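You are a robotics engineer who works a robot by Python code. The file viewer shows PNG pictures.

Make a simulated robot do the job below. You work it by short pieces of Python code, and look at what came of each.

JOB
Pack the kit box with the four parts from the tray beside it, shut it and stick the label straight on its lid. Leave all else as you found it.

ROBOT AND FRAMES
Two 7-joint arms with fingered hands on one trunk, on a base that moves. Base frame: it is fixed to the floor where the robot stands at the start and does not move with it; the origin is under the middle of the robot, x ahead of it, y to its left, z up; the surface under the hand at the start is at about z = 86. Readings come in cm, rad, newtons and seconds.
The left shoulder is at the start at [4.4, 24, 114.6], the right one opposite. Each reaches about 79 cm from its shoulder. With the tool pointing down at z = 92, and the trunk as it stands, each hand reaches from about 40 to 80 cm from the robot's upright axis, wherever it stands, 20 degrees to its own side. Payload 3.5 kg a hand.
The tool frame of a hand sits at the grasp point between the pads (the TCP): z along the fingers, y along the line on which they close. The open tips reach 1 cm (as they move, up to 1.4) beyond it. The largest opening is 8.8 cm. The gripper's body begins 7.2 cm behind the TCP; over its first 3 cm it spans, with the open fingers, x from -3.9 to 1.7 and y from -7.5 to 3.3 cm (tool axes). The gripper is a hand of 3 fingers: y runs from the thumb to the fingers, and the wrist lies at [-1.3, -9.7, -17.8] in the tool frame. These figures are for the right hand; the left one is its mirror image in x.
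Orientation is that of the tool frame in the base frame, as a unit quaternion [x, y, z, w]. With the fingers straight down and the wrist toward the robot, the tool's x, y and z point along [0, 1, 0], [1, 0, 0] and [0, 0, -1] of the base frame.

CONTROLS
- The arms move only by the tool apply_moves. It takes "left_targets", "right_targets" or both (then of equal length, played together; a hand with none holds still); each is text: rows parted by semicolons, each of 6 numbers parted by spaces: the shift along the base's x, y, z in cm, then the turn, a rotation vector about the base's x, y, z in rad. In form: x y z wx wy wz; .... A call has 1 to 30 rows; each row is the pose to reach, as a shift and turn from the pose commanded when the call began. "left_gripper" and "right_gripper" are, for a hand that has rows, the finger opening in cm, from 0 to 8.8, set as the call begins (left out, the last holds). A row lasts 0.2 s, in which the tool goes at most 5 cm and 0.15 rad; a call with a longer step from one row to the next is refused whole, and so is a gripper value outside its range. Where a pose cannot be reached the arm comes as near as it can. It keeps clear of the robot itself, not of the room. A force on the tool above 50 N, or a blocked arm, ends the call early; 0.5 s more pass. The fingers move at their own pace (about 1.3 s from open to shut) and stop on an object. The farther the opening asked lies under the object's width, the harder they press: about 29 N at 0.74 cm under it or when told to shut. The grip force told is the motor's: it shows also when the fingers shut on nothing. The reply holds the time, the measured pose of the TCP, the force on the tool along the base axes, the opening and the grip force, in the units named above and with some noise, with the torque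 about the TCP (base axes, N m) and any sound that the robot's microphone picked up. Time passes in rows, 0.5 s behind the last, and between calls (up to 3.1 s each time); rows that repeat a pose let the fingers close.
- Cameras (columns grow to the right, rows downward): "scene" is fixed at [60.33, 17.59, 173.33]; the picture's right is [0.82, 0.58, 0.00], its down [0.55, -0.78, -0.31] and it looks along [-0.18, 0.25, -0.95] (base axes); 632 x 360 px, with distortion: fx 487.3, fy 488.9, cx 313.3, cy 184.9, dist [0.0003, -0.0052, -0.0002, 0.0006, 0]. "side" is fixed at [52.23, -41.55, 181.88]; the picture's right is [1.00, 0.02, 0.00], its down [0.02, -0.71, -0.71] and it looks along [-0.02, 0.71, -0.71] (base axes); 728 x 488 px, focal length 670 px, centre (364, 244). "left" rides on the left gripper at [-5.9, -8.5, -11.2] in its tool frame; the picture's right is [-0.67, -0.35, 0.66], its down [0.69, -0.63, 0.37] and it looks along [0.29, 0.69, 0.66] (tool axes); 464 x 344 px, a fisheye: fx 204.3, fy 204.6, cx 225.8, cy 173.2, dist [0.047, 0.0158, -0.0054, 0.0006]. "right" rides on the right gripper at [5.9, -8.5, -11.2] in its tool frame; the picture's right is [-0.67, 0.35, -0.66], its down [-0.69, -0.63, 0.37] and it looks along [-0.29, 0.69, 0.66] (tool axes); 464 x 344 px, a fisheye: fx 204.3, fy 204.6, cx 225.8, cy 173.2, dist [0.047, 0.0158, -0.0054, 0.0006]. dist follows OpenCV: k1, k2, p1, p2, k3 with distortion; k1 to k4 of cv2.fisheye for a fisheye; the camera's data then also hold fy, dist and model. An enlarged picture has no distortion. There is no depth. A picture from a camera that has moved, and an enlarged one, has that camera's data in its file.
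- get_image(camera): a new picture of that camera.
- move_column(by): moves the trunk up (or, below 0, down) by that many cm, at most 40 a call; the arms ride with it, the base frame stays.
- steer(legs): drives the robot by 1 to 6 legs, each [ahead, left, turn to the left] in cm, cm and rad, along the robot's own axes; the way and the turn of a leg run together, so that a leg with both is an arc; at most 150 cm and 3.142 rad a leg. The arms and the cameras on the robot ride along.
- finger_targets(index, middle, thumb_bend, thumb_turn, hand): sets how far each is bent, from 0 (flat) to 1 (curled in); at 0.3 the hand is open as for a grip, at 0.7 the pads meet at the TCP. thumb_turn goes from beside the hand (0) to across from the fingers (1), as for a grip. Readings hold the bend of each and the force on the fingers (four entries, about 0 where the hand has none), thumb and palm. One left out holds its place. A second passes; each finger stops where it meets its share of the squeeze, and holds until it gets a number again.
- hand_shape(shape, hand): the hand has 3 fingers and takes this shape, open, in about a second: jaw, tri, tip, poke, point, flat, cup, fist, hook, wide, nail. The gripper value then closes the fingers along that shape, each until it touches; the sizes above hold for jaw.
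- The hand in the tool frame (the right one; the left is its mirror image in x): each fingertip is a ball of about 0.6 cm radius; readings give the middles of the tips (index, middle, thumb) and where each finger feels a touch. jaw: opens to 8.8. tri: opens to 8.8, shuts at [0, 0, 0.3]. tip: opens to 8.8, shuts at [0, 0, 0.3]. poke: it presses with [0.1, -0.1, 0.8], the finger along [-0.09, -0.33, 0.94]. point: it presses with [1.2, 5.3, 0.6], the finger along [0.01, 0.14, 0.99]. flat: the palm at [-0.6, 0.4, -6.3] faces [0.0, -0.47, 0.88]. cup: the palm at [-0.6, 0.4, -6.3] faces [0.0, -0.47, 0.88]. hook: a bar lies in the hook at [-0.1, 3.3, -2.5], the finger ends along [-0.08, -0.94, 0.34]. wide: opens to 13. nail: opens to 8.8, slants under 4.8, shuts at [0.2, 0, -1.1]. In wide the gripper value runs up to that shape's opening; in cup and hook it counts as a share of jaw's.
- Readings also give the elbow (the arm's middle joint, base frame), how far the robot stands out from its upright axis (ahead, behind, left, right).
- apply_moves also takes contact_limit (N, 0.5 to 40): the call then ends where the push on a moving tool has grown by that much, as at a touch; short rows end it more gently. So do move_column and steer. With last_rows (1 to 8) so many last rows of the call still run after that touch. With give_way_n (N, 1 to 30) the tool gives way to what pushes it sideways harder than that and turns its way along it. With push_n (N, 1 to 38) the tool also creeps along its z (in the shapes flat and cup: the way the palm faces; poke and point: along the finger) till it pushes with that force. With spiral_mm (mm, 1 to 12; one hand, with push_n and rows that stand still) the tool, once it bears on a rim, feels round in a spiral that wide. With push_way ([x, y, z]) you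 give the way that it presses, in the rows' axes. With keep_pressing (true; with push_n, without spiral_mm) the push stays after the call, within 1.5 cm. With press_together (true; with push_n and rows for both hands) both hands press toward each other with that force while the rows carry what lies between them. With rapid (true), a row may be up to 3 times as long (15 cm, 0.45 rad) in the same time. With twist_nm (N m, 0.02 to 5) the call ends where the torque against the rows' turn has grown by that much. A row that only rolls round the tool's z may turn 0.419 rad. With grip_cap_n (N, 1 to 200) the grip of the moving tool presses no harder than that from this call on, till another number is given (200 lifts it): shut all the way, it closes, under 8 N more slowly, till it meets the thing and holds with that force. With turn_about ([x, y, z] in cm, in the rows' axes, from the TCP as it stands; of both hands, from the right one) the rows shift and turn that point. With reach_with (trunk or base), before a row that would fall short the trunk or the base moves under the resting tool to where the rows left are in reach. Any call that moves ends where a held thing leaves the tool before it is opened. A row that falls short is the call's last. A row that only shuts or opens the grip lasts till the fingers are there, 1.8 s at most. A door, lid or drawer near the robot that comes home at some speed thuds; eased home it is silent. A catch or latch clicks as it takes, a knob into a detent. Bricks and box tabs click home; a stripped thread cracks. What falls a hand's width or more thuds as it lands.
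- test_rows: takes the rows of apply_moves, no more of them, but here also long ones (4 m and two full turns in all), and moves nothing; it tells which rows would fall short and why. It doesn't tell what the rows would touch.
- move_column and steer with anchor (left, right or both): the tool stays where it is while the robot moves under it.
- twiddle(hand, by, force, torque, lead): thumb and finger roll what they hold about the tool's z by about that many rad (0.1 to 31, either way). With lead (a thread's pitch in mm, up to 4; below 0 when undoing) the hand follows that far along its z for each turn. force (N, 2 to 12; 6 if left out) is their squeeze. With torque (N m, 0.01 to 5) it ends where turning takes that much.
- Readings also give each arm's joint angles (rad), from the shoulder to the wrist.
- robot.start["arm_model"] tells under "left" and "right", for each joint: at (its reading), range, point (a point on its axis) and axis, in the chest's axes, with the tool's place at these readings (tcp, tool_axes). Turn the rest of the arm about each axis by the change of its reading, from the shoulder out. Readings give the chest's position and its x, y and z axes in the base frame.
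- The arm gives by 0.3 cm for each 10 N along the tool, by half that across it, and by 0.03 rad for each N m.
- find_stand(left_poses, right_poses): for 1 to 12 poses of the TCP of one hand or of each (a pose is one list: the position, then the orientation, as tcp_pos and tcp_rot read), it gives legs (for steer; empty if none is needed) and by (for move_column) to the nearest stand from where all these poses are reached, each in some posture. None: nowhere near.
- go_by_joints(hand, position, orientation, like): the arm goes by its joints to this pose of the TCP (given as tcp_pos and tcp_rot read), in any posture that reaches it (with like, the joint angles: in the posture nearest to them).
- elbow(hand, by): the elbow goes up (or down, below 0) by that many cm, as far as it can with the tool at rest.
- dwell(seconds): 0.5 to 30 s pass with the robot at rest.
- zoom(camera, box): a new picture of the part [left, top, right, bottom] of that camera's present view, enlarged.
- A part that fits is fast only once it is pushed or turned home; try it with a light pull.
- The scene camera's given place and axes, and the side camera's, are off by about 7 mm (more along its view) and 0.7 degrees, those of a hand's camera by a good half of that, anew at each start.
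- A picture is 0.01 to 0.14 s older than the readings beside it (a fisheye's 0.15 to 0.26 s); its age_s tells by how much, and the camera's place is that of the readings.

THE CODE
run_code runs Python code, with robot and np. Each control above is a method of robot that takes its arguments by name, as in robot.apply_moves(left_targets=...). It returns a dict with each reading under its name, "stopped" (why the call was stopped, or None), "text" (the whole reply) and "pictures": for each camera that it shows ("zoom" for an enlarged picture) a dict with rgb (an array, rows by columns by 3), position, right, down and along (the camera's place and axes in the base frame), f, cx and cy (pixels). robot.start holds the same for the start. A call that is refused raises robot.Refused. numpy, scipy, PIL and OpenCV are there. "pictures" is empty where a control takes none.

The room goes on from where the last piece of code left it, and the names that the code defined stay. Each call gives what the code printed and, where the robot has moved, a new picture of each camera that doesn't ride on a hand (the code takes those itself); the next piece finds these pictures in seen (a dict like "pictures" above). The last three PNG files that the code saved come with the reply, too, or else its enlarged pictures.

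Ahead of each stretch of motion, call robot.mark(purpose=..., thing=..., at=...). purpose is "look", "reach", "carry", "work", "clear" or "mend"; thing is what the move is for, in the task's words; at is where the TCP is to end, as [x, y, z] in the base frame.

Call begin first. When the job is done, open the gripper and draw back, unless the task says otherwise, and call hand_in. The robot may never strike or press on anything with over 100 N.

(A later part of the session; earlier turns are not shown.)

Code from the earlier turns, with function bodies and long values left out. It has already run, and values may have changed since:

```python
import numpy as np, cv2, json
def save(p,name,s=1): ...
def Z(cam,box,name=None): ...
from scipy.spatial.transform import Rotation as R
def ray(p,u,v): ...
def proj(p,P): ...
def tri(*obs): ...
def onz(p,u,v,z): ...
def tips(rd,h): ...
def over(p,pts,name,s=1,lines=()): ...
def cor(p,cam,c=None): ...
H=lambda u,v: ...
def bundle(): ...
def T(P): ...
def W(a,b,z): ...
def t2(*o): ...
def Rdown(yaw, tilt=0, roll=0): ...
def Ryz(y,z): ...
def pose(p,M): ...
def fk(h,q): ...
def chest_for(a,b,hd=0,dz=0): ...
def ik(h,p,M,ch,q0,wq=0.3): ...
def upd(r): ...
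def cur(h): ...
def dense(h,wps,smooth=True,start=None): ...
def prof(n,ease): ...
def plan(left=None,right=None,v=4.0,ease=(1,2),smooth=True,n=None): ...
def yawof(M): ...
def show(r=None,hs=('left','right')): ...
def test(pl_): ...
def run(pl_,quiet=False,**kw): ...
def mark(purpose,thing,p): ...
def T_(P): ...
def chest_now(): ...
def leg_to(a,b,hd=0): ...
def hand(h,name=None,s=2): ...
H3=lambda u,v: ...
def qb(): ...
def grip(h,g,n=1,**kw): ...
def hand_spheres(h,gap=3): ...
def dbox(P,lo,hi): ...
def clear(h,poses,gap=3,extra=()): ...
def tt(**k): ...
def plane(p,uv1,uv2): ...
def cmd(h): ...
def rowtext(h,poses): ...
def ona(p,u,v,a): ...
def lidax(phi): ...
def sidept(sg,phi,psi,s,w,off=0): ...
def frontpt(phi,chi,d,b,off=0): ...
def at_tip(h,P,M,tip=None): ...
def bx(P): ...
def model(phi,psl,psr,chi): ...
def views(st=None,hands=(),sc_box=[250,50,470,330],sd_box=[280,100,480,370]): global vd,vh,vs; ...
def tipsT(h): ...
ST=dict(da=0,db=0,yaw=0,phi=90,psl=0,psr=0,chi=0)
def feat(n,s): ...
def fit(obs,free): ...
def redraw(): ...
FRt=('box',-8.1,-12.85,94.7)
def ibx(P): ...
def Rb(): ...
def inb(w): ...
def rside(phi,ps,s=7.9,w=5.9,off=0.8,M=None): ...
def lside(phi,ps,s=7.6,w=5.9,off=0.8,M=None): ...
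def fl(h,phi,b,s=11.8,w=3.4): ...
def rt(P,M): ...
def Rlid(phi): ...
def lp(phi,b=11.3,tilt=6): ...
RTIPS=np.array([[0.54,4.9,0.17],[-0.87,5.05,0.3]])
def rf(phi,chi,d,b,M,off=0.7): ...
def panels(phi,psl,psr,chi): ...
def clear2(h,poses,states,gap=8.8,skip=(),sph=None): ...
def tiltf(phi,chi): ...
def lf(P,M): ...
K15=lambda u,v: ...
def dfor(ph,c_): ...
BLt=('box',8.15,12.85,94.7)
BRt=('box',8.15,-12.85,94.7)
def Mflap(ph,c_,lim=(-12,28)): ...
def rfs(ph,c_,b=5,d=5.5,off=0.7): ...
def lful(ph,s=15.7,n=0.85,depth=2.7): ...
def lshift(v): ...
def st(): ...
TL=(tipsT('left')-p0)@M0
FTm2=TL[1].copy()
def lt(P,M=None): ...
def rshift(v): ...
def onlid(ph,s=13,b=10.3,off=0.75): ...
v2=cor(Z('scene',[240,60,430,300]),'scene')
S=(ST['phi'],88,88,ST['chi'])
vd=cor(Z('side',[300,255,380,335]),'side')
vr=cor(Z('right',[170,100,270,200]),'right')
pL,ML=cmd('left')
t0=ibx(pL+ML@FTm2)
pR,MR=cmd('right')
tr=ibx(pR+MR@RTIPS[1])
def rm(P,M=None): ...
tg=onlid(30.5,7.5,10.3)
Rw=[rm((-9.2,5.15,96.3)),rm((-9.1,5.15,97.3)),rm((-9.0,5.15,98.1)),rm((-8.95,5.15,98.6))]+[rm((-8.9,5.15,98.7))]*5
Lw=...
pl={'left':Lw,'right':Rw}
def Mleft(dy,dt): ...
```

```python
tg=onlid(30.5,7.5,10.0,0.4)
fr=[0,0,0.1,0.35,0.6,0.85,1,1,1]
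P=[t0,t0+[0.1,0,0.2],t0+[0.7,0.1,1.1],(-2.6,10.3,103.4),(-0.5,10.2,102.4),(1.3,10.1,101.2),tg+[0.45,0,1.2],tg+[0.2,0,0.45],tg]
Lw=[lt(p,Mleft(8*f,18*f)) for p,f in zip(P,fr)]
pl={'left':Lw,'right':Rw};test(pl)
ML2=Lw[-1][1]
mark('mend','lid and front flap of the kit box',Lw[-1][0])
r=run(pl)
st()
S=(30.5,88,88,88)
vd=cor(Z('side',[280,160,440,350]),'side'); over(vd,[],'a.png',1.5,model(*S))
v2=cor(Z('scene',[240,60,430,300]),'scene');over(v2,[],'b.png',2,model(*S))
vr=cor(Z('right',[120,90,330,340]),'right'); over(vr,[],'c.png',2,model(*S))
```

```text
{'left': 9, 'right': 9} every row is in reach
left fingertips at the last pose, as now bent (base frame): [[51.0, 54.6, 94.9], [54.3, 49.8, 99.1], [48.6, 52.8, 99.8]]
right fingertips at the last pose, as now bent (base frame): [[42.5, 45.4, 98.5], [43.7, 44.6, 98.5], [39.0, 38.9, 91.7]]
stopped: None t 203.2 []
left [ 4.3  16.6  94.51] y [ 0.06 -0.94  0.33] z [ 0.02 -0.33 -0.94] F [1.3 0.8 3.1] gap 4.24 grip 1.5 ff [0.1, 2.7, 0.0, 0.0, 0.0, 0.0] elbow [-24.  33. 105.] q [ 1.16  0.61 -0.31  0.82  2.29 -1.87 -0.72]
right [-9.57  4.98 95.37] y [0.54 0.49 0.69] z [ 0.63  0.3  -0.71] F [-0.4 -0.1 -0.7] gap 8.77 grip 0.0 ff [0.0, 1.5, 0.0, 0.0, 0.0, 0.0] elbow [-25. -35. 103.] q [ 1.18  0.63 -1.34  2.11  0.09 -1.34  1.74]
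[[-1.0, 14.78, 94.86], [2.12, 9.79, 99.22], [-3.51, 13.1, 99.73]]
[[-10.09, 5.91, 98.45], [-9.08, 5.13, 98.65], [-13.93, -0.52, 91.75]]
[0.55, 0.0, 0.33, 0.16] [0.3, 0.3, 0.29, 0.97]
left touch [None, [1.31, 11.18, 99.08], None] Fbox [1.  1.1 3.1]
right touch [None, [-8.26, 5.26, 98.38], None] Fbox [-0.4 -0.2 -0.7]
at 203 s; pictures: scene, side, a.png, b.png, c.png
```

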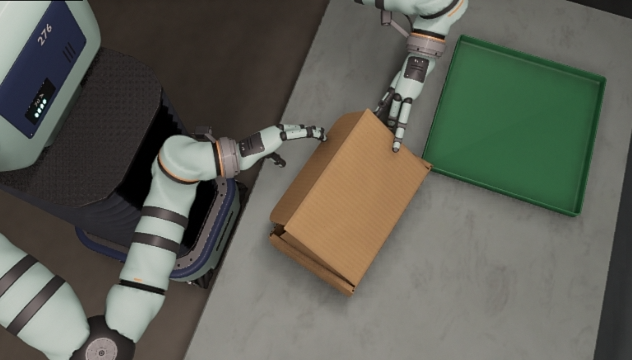

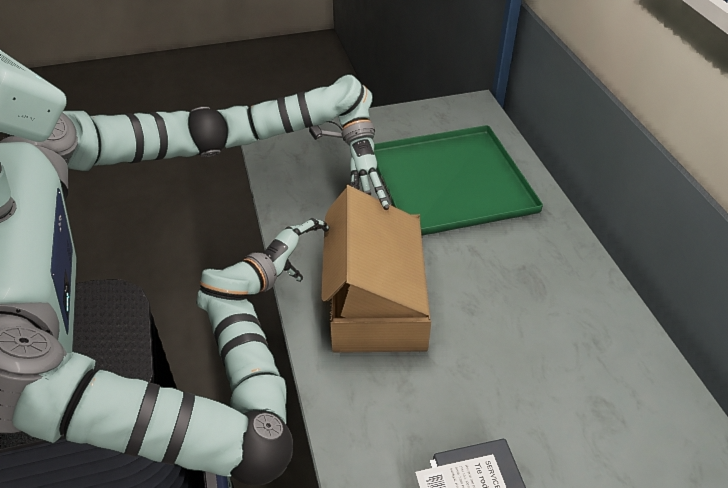

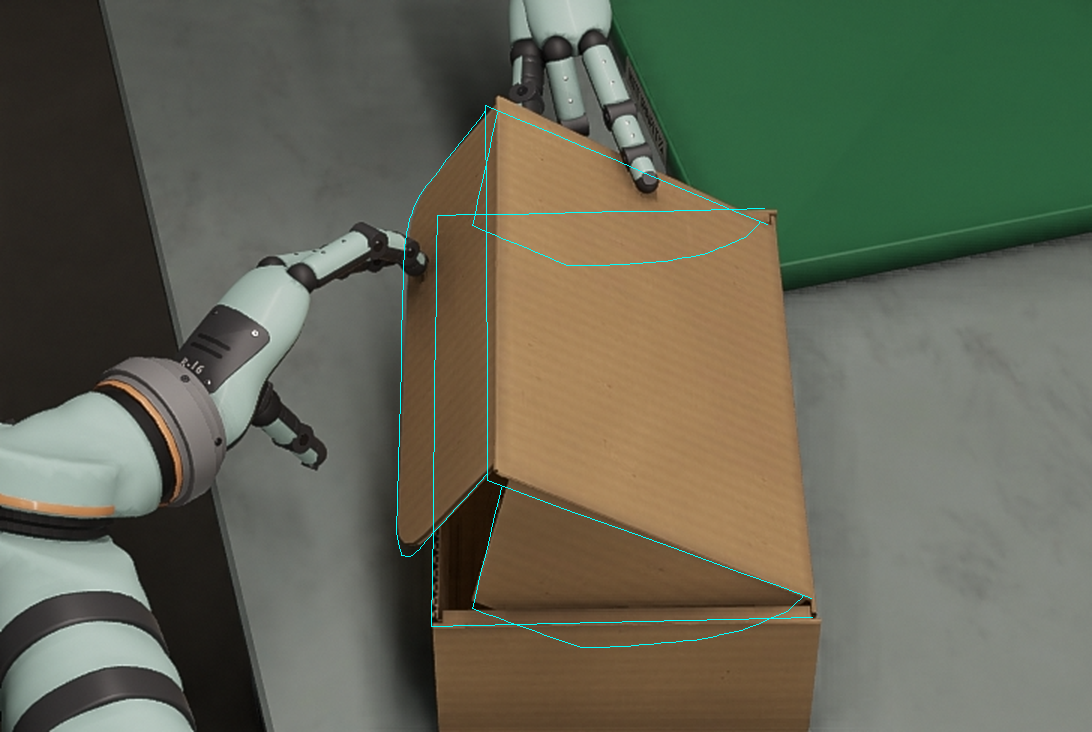

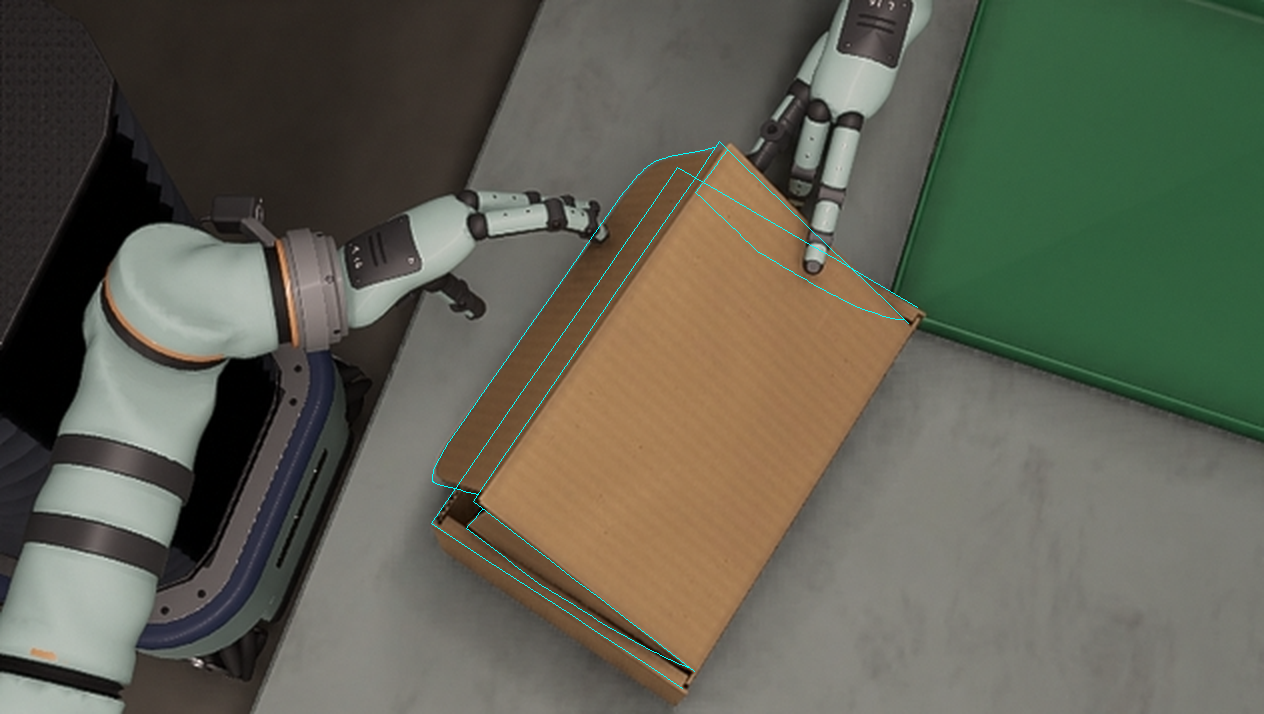

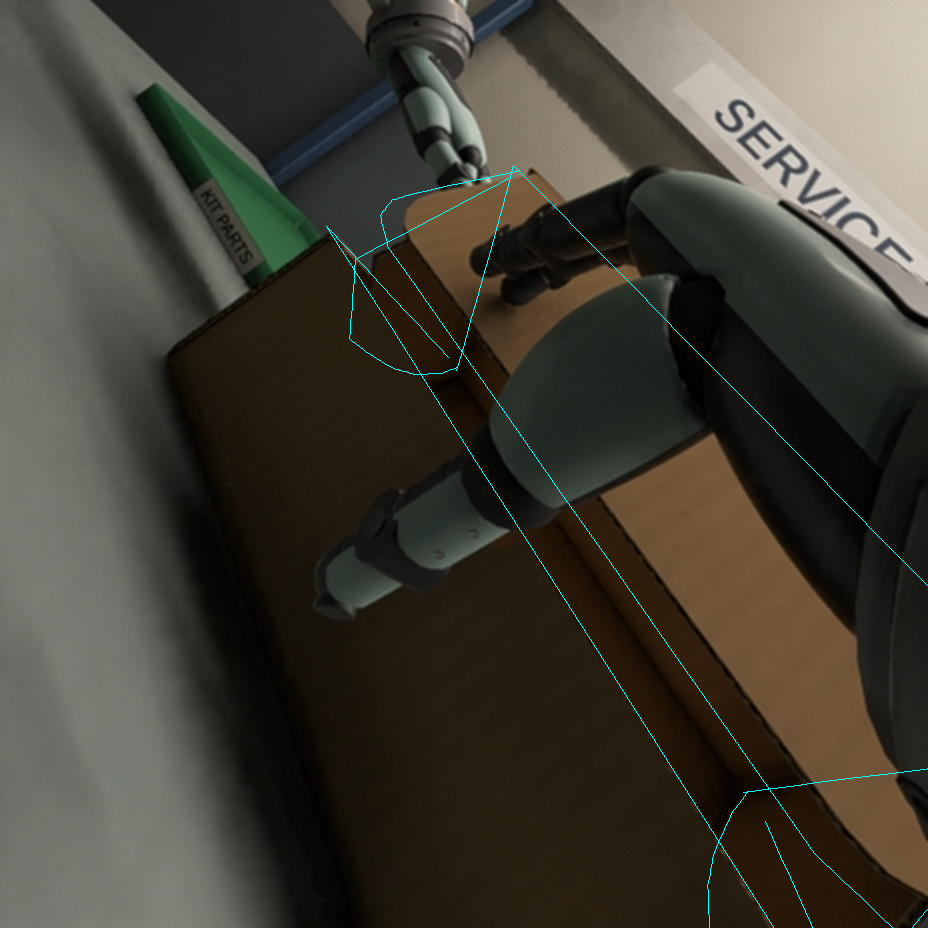

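```python
fit([(v2,2,(924,314),BLt),(v2,2,(687,689),BRt),(v2,2,(432,524),FRt),(vd,1.5,(432,627),FRt),(vd,1.5,(820,620),BRt),(vd,1.5,(776,211),BLt),
 (vd,1.5,(494,470),('F',0,-11.35)),(v2,2,(481,494),('F',0,-11.35)),(vd,1.5,(497,99),('F',0,11.35)),(vd,1.5,(401,525),('F',7.6,-9.2))],['da','db','yaw','phi','chi'])
pL,ML=cmd('left');t0=ibx(pL+ML@FTm2);pR,MR=cmd('right');tr=ibx(pR+MR@RTIPS[1]);print(t0,tr)
Rw=[rm((-8.95,5.1,98.62)),rm((-8.5,5.1,98.5)),rm((-8.0,5.1,98.38)),rm((-7.55,5.1,98.25)),rm((-7.25,5.1,98.15)),rm((-7.15,5.1,98.1))]
Lw=[lshift(np.array([-0.25,0,-0.25])*f) for f in (0.4,0.8,1,1,1,1)]
pl={'left':Lw,'right':Rw};test(pl)
mark('work','front flap of the kit box lid',Rw[-1][0])
r=run(pl)
st()
S=(29.5,88,88,106)
vd=cor(Z('side',[300,230,420,350]),'side'); over(vd,[],'a.png',1.5,model(*S))
v2=cor(Z('scene',[240,60,430,300]),'scene');over(v2,[],'b.png',2,model(*S))
vr=cor(Z('right',[120,90,330,340]),'right'); over(vr,[],'c.png',2,model(*S))
```

```text
{'da': 1.64, 'db': -0.41, 'yaw': -14.66, 'phi': 31.79, 'psl': 88.0, 'psr': 88.0, 'chi': 88.11} res [-0.4, -0.2, -2.1, 1.2, 0.8, -0.5, 0.9, -1.8, -3.4, 0.2, -1.3, -0.3, 0.4, -1.9, 1.0, 0.6, 1.1, 3.7, -0.4, 2.4]
[ 1.54018315  9.99205444 98.8144504 ] [-9.17007818  5.0695085  98.76051508]
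{'left': 6, 'right': 6} every row is in reach
left fingertips at the last pose, as now bent (base frame): [[50.8, 54.6, 94.7], [54.1, 49.7, 99.0], [48.4, 52.8, 99.5]]
right fingertips at the last pose, as now bent (base frame): [[44.5, 45.5, 97.8], [45.7, 44.7, 98.0], [41.0, 39.0, 91.1]]
stopped: None t 204.9 []
left [ 4.07 16.62 94.47] y [ 0.06 -0.94  0.33] z [ 0.02 -0.33 -0.94] F [1.5 0.4 3.4] gap 4.24 grip 2.0 ff [0.0, 4.2, 0.1, 0.0, 0.0, 0.0] elbow [-24.  33. 105.] q [ 1.15  0.61 -0.31  0.83  2.29 -1.86 -0.71]
right [-7.57  4.53 94.59] y [0.54 0.48 0.69] z [ 0.63  0.3  -0.71] F [-3.1  0.5 -0.8] gap 8.74 grip 0.1 ff [0.0, 3.4, 0.0, 0.0, 0.0, 0.1] elbow [-25. -35. 104.] q [ 1.19  0.64 -1.34  2.04  0.06 -1.25  1.74]
[[-1.68, 14.74, 94.83], [1.6, 9.86, 99.36], [-4.16, 13.01, 99.71]]
[[-8.39, 5.84, 97.68], [-7.37, 4.92, 97.88], [-12.13, -0.64, 90.97]]
[0.55, 0.0, 0.33, 0.16] [0.3, 0.31, 0.29, 0.97]
left touch [None, [0.86, 11.27, 99.25], None] Fbox [1.3 0.8 3.4]
right touch [None, [-6.7, 5.1, 97.5], None] Fbox [-3.1 -0.3 -0.8]
at 205 s; pictures: scene, side, a.png, b.png, c.png
```

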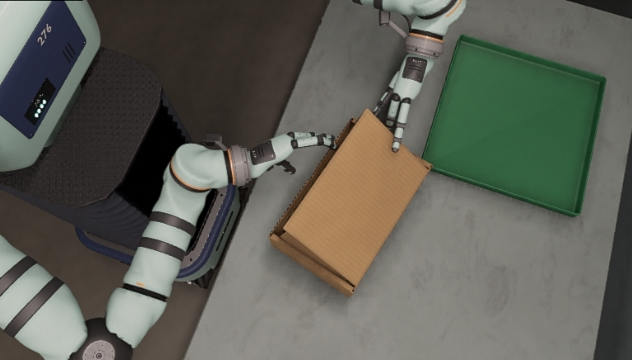

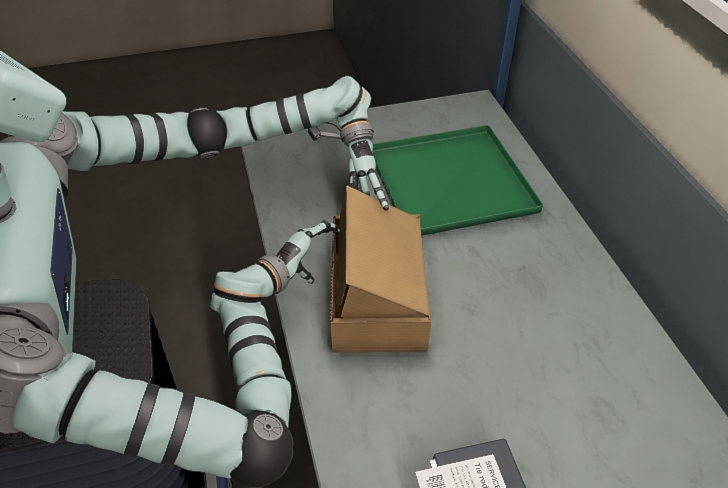

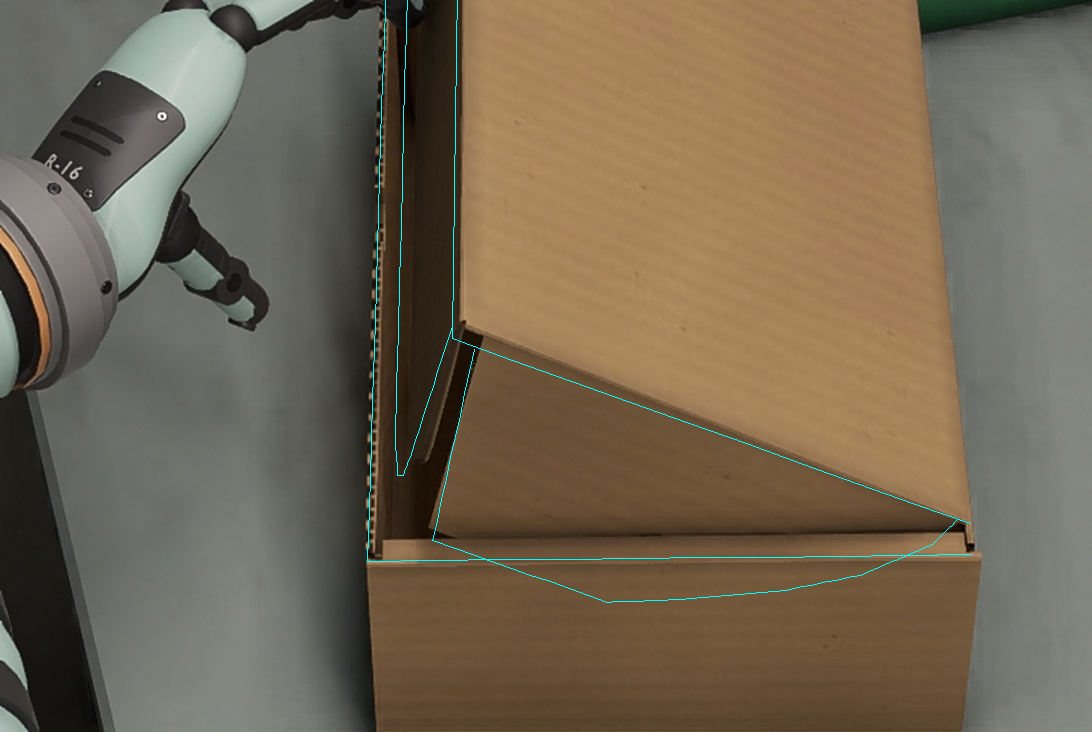

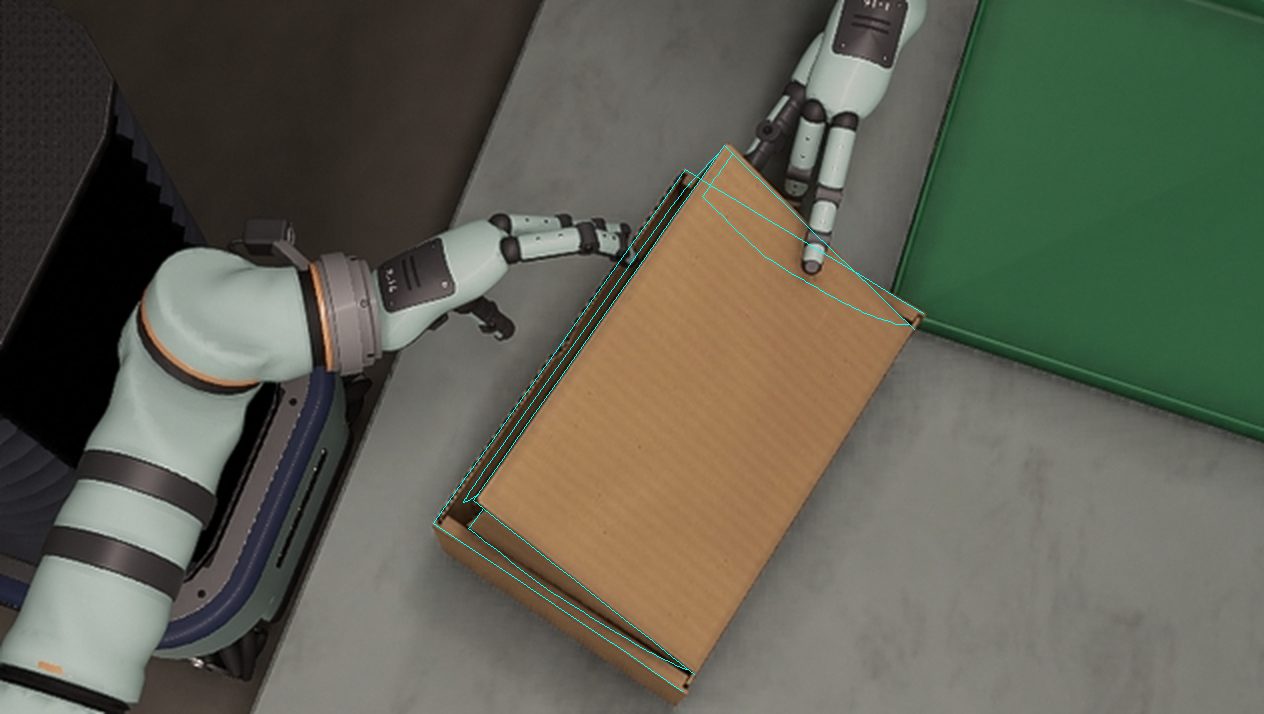

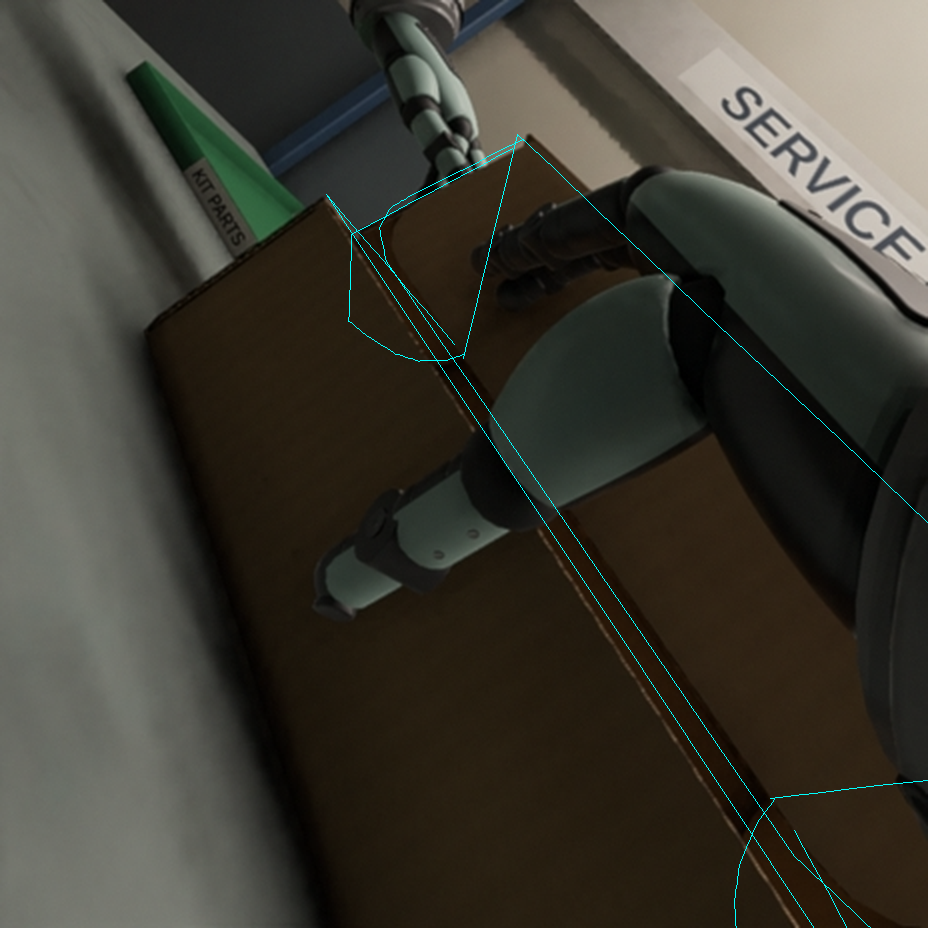

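```python
pL,ML=cmd('left');pR,MR=cmd('right')
Lw=[lshift(v) for v in ((-0.12,0,-0.22),(-0.3,0,-0.55),(-0.48,0,-0.95),(-0.64,0,-1.35),(-0.76,0,-1.7),(-0.8,0,-1.85))]
Rw=[rshift(v) for v in ((0,0,-0.1),(0,0,-0.45),(-0.05,0,-0.85),(-0.2,0,-1.2),(-0.4,0,-1.45),(-0.55,0,-1.5))]
pl={'left':Lw,'right':Rw};test(pl)
mark('work','lid of the kit box',Lw[-1][0])
r=run(pl)
st()
S=(20,88,88,104)
vd=cor(Z('side',[300,230,420,350]),'side'); over(vd,[],'a.png',1.5,model(*S))
v2=cor(Z('scene',[240,60,430,300]),'scene');over(v2,[],'b.png',2,model(*S))
vr=cor(Z('right',[120,90,330,340]),'right'); over(vr,[],'c.png',2,())
```

```text
{'left': 6, 'right': 6} every row is in reach
left fingertips at the last pose, as now bent (base frame): [[50.0, 54.6, 92.8], [53.4, 49.8, 97.2], [47.6, 52.8, 97.7]]
right fingertips at the last pose, as now bent (base frame): [[44.0, 45.5, 96.3], [45.1, 44.6, 96.4], [40.4, 38.9, 89.6]]
stopped: None t 206.6 []
left [ 3.23 16.86 92.58] y [ 0.06 -0.94  0.34] z [ 0.02 -0.34 -0.94] F [ 4.1 -1.2  5.3] gap 4.27 grip 3.2 ff [0.0, 6.2, 0.0, 0.1, 0.0, 0.1] elbow [-25.  33. 103.] q [ 1.09  0.61 -0.3   0.88  2.28 -1.83 -0.73]
right [-7.94  4.72 93.2 ] y [0.54 0.49 0.68] z [ 0.63  0.3  -0.71] F [-4.6  0.6  0.2] gap 8.81 grip 0.0 ff [0.1, 4.4, 0.0, 0.0, 0.1, 0.0] elbow [-25. -35. 103.] q [ 1.17  0.63 -1.37  2.02  0.01 -1.24  1.76]
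[[-2.57, 14.76, 92.95], [0.94, 9.85, 97.65], [-5.07, 13.08, 97.95]]
[[-8.8, 5.95, 96.28], [-7.78, 5.11, 96.54], [-12.53, -0.56, 89.59]]
[0.55, 0.0, 0.34, 0.14] [0.3, 0.3, 0.29, 0.97]
left touch [None, [0.74, 9.85, 97.31], None] Fbox [ 4.3 -0.1  5.3]
right touch [None, [-7.06, 5.3, 96.33], None] Fbox [-4.6 -0.6  0.2]
at 207 s; pictures: scene, side, a.png, b.png, c.png
```

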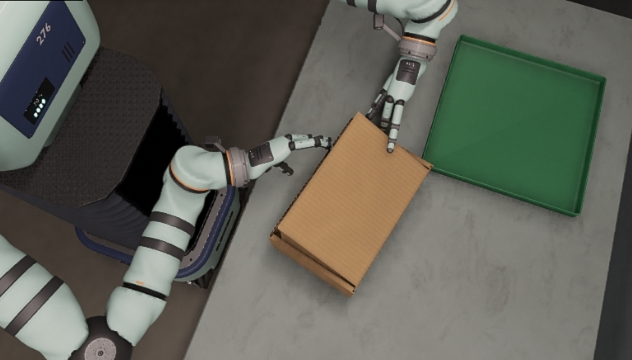

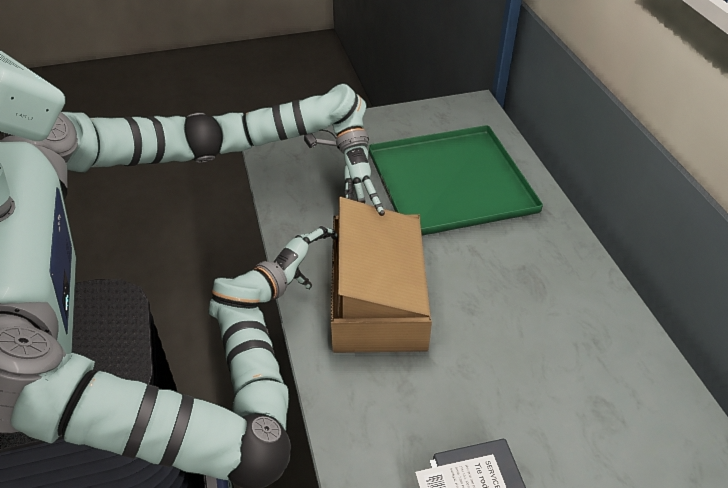

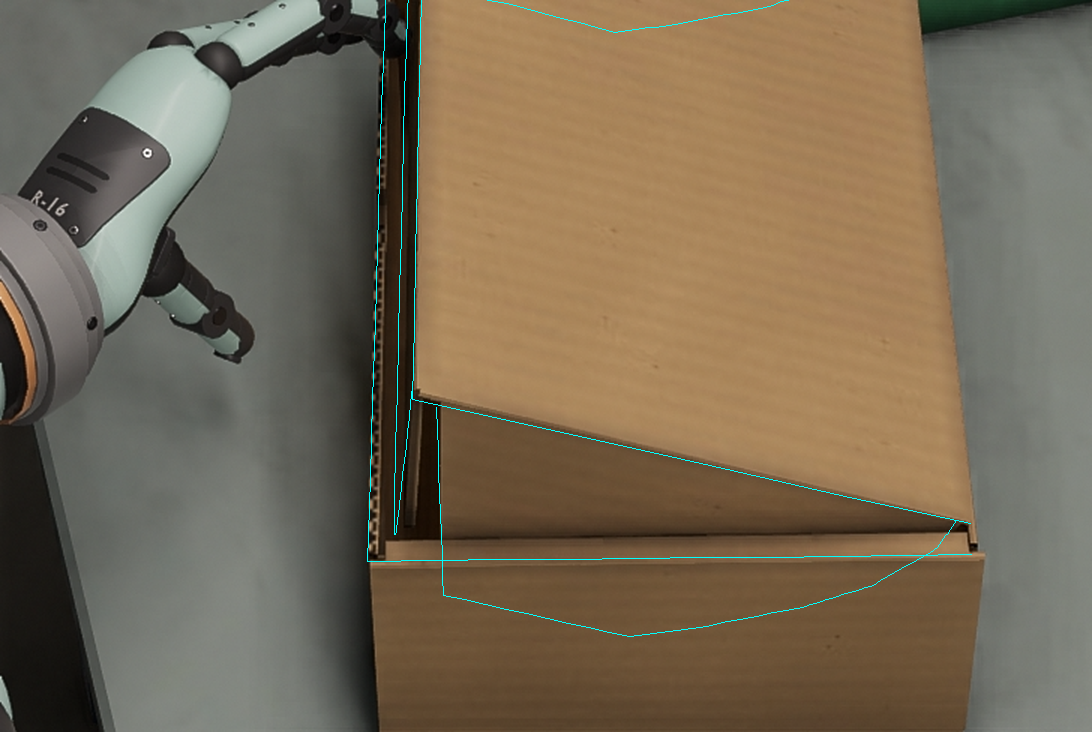

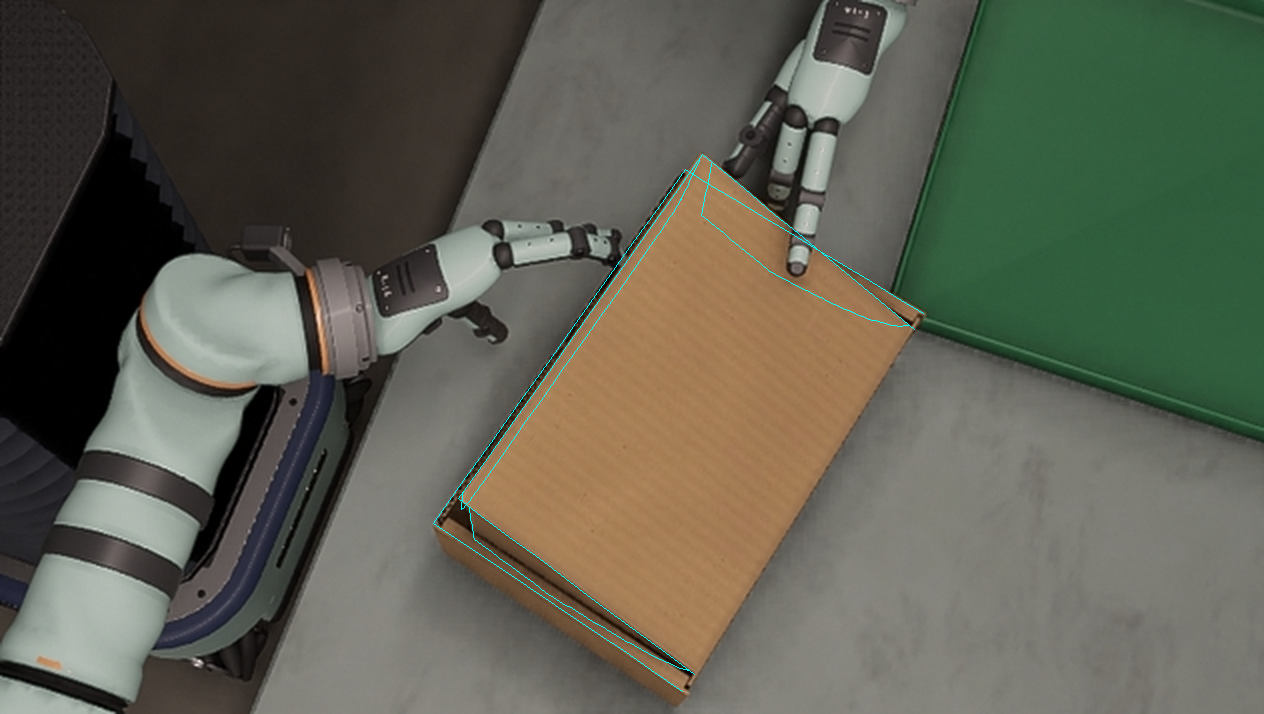

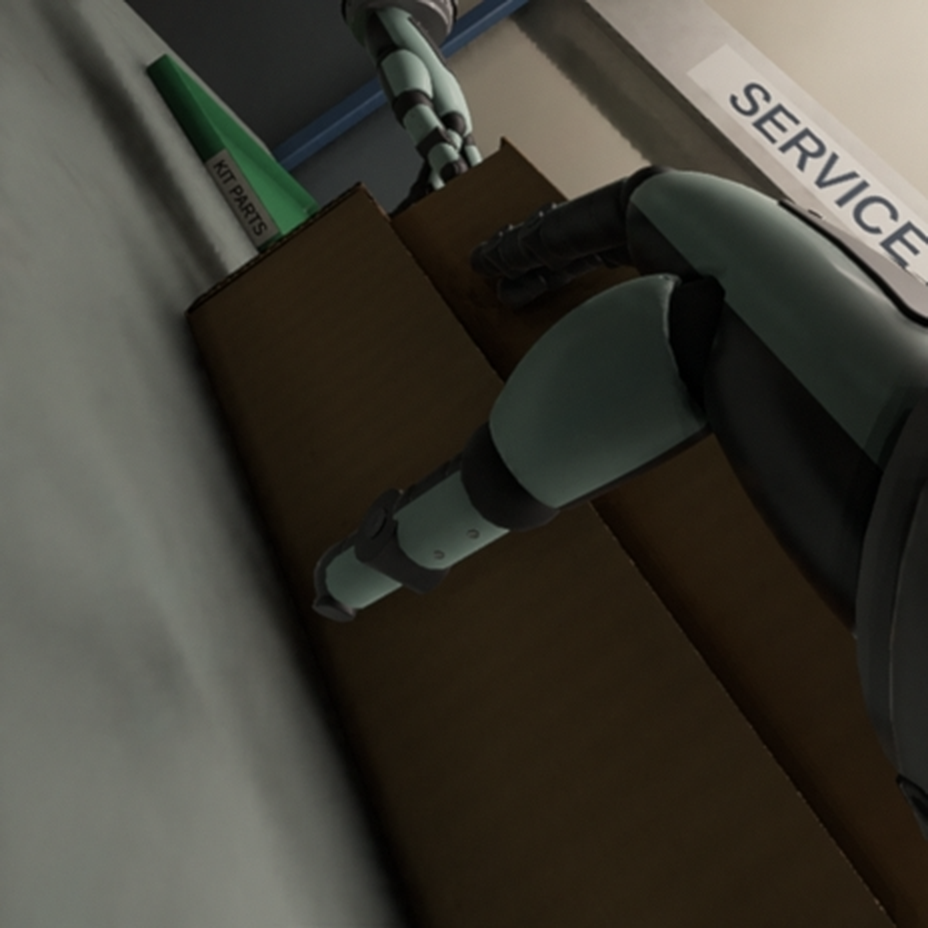

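```python
ST.update(phi=20.5,chi=105)
pL,ML=cmd('left');pR,MR=cmd('right');tr=ibx(pR+MR@RTIPS[1]);print(tr)
arc=lambda ph,dz=0: onlid(ph,13.3,3.0,0.75)+[0,0,dz]
Pm=[(-8.3,5.1,96.7),(-9.2,5.0,97.9),(-9.2,4.6,100.2),(-7.6,4.0,102.2),(-5.4,3.3,102.2),arc(20.5,0.9),arc(17,0.2),arc(12,-0.1),arc(7,-0.3),arc(3,-0.35),arc(1,-0.4)]
Rw=[rm(p) for p in Pm]
Lw=[lshift(v) for v in ((0.1,0,0),(0.2,0,0),(0.2,0,0),(0.2,0,0),(0.2,0,0),(0.2,0,0),(0.3,0.1,0.4),(0.3,0.7,1.3),(0.0,1.8,2.4),(-0.4,3.0,3.3),(-0.6,3.6,3.7))]
pl={'left':Lw,'right':Rw};test(pl)
for p,M in Rw: print([ibx(p+M@t).round(1).tolist() for t in (RTIPS[0],RTIPS[1],np.array([0,-5,.1]))])
mark('work','lid of the kit box',Rw[-1][0])
r=run(pl)
st()
S=(1,88,88,90)
vd=cor(Z('side',[300,200,460,360]),'side'); over(vd,[],'a.png',1.5,())
v2=cor(Z('scene',[240,60,430,300]),'scene');over(v2,[],'b.png',2,())
vr=cor(Z('right',[120,90,330,340]),'right'); over(vr,[],'c.png',2,())
```

```text
[-7.73163886  5.12858196 96.56864739]
{'left': 11, 'right': 11} every row is in reach
left fingertips at the last pose, as now bent (base frame): [[49.3, 58.2, 96.5], [52.9, 53.3, 101.1], [46.8, 56.4, 101.5]]
right fingertips at the last pose, as now bent (base frame): [[46.7, 43.4, 95.0], [47.8, 42.6, 95.2], [43.1, 36.9, 88.2]]
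[[-9.5, 5.9, 96.5], [-8.3, 5.1, 96.7], [-13.1, -0.5, 89.8]]
[[-10.4, 5.8, 97.7], [-9.2, 5.0, 97.9], [-14.0, -0.6, 91.0]]
[[-10.4, 5.4, 100.0], [-9.2, 4.6, 100.2], [-14.0, -1.0, 93.3]]
[[-8.8, 4.8, 102.0], [-7.6, 4.0, 102.2], [-12.4, -1.6, 95.3]]
[[-6.6, 4.1, 102.0], [-5.4, 3.3, 102.2], [-10.2, -2.3, 95.3]]
[[-5.2, 3.8, 100.7], [-4.0, 3.0, 100.9], [-8.8, -2.6, 94.0]]
[[-5.5, 3.8, 99.2], [-4.3, 3.0, 99.5], [-9.1, -2.6, 92.6]]
[[-5.8, 3.8, 97.8], [-4.7, 3.0, 98.0], [-9.4, -2.6, 91.2]]
[[-6.1, 3.8, 96.5], [-4.9, 3.0, 96.7], [-9.7, -2.6, 89.9]]
[[-6.2, 3.8, 95.5], [-5.0, 3.0, 95.7], [-9.8, -2.6, 88.9]]
[[-6.3, 3.8, 95.0], [-5.1, 3.0, 95.2], [-9.9, -2.6, 88.4]]
stopped: None t 209.3 []
left [ 3.54 20.44 96.18] y [ 0.05 -0.94  0.33] z [ 0.02 -0.33 -0.95] F [-0.7 -0.5  0.4] gap 4.24 grip 0.0 ff [0.0, 0.0, 0.0, 0.0, 0.0, 0.0] elbow [-25.  35. 106.] q [ 1.15  0.68 -0.29  0.83  2.37 -1.96 -0.68]
right [-5.89  1.91 91.85] y [0.54 0.48 0.69] z [ 0.63  0.3  -0.71] F [1.1 0.4 2.6] gap 8.81 grip 0.1 ff [2.3, 0.0, 0.1, 0.0, 0.0, 0.0] elbow [-26. -37. 103.] q [ 1.13  0.7  -1.35  1.99 -0.08 -1.11  1.76]
[[-3.18, 18.29, 96.53], [-0.22, 13.34, 100.59], [-5.64, 16.66, 101.48]]
[[-6.01, 3.73, 95.08], [-5.08, 2.88, 95.2], [-9.87, -2.74, 88.22]]
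[0.55, 0.0, 0.34, 0.16] [0.3, 0.3, 0.29, 0.97]
left touch [None, [0.08, 13.31, 100.84], None] Fbox [-0.5 -0.7  0.4]
right touch [[-6.1, 3.66, 94.66], None, None] Fbox [0.9 0.7 2.6]
at 209 s; pictures: scene, side, a.png, b.png, c.png
```

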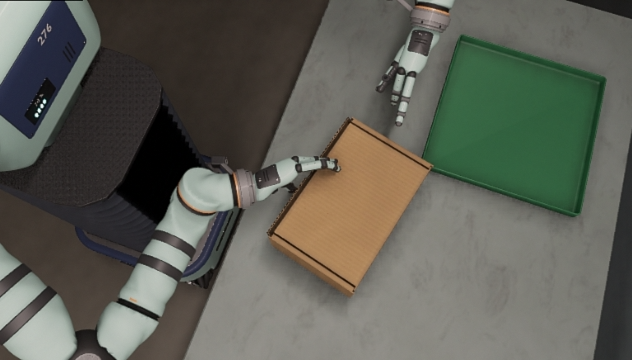

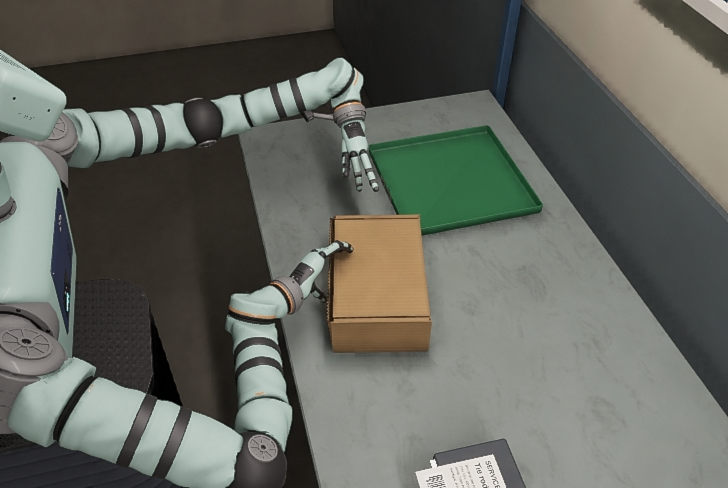

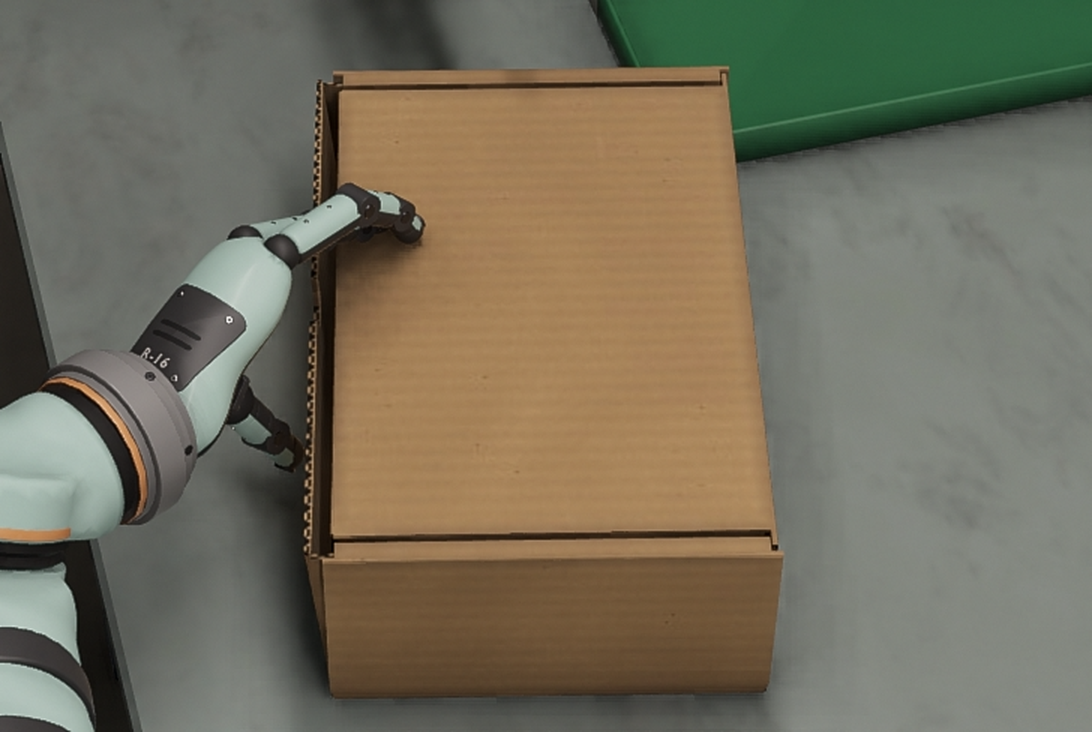

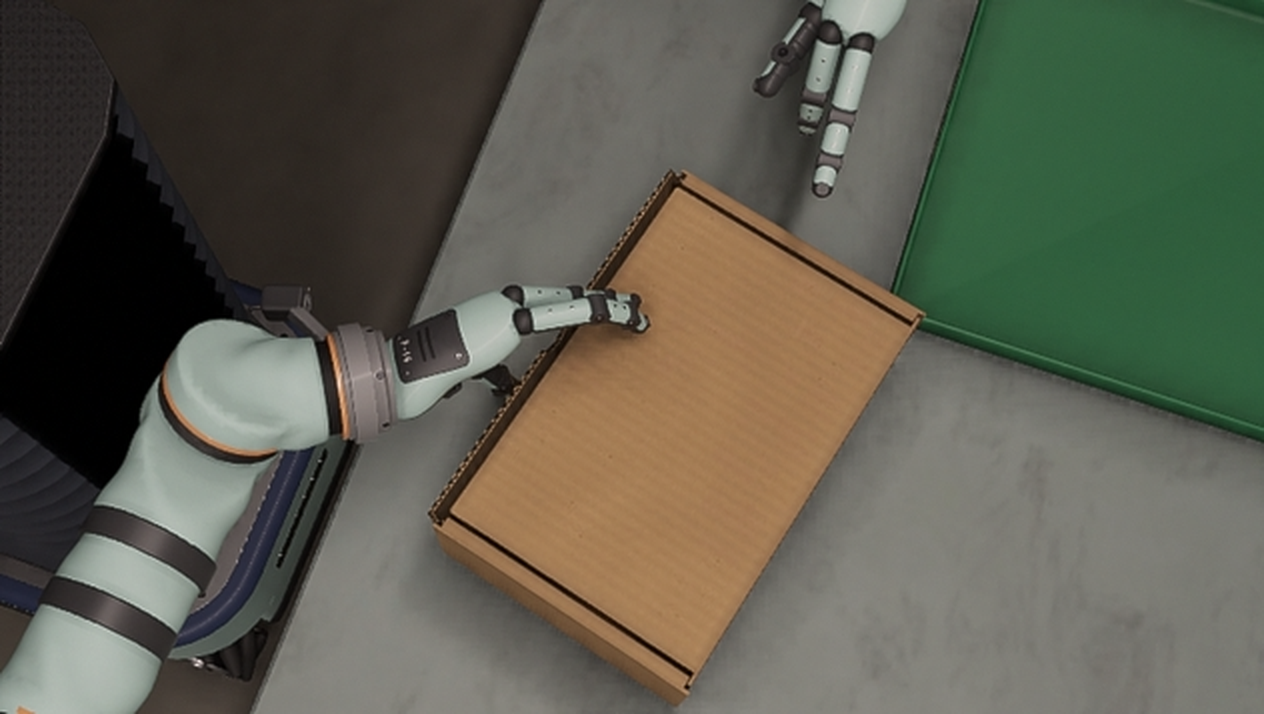

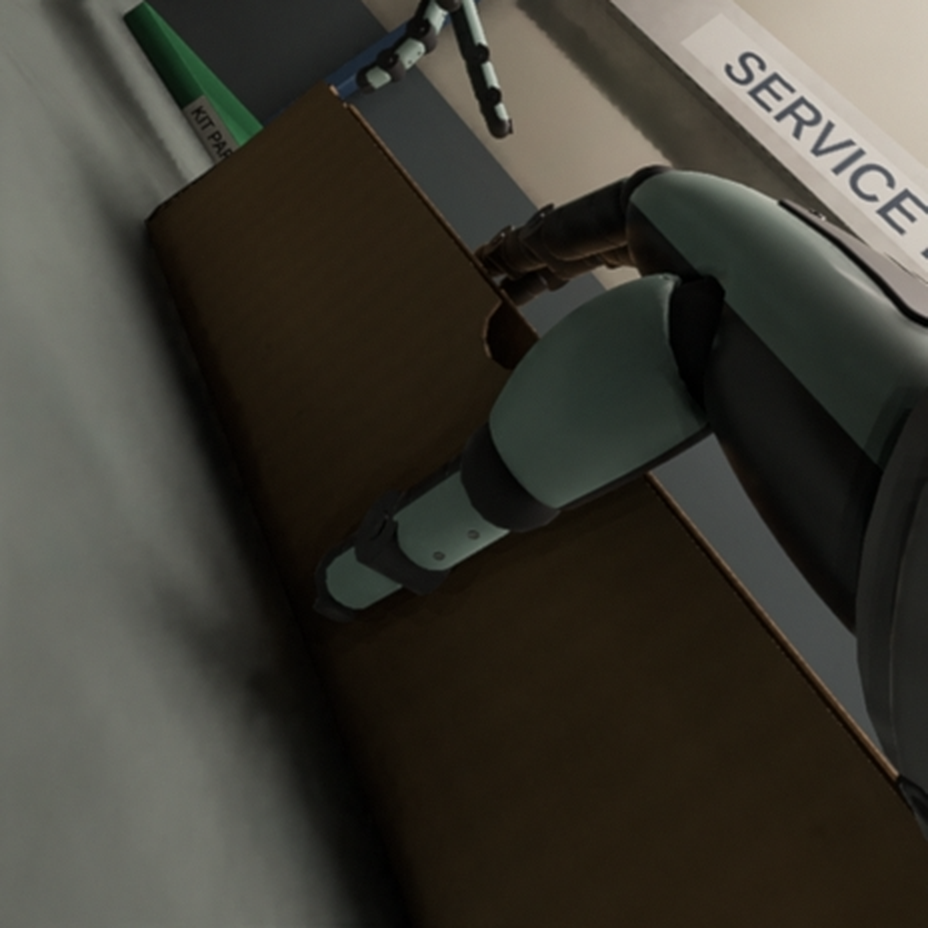

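```python
vd=cor(Z('side',[315,295,385,360]),'side'); over(vd,[],'a.png',1.5,model(0,88,88,90))
v2=cor(Z('scene',[255,205,325,265]),'scene');over(v2,[],'b.png',2,())
vl=cor(Z('left',[150,80,400,330]),'left'); over(vl,[],'c.png',2,())
```

```text
at 209 s; pictures: a.png, b.png, c.png
```

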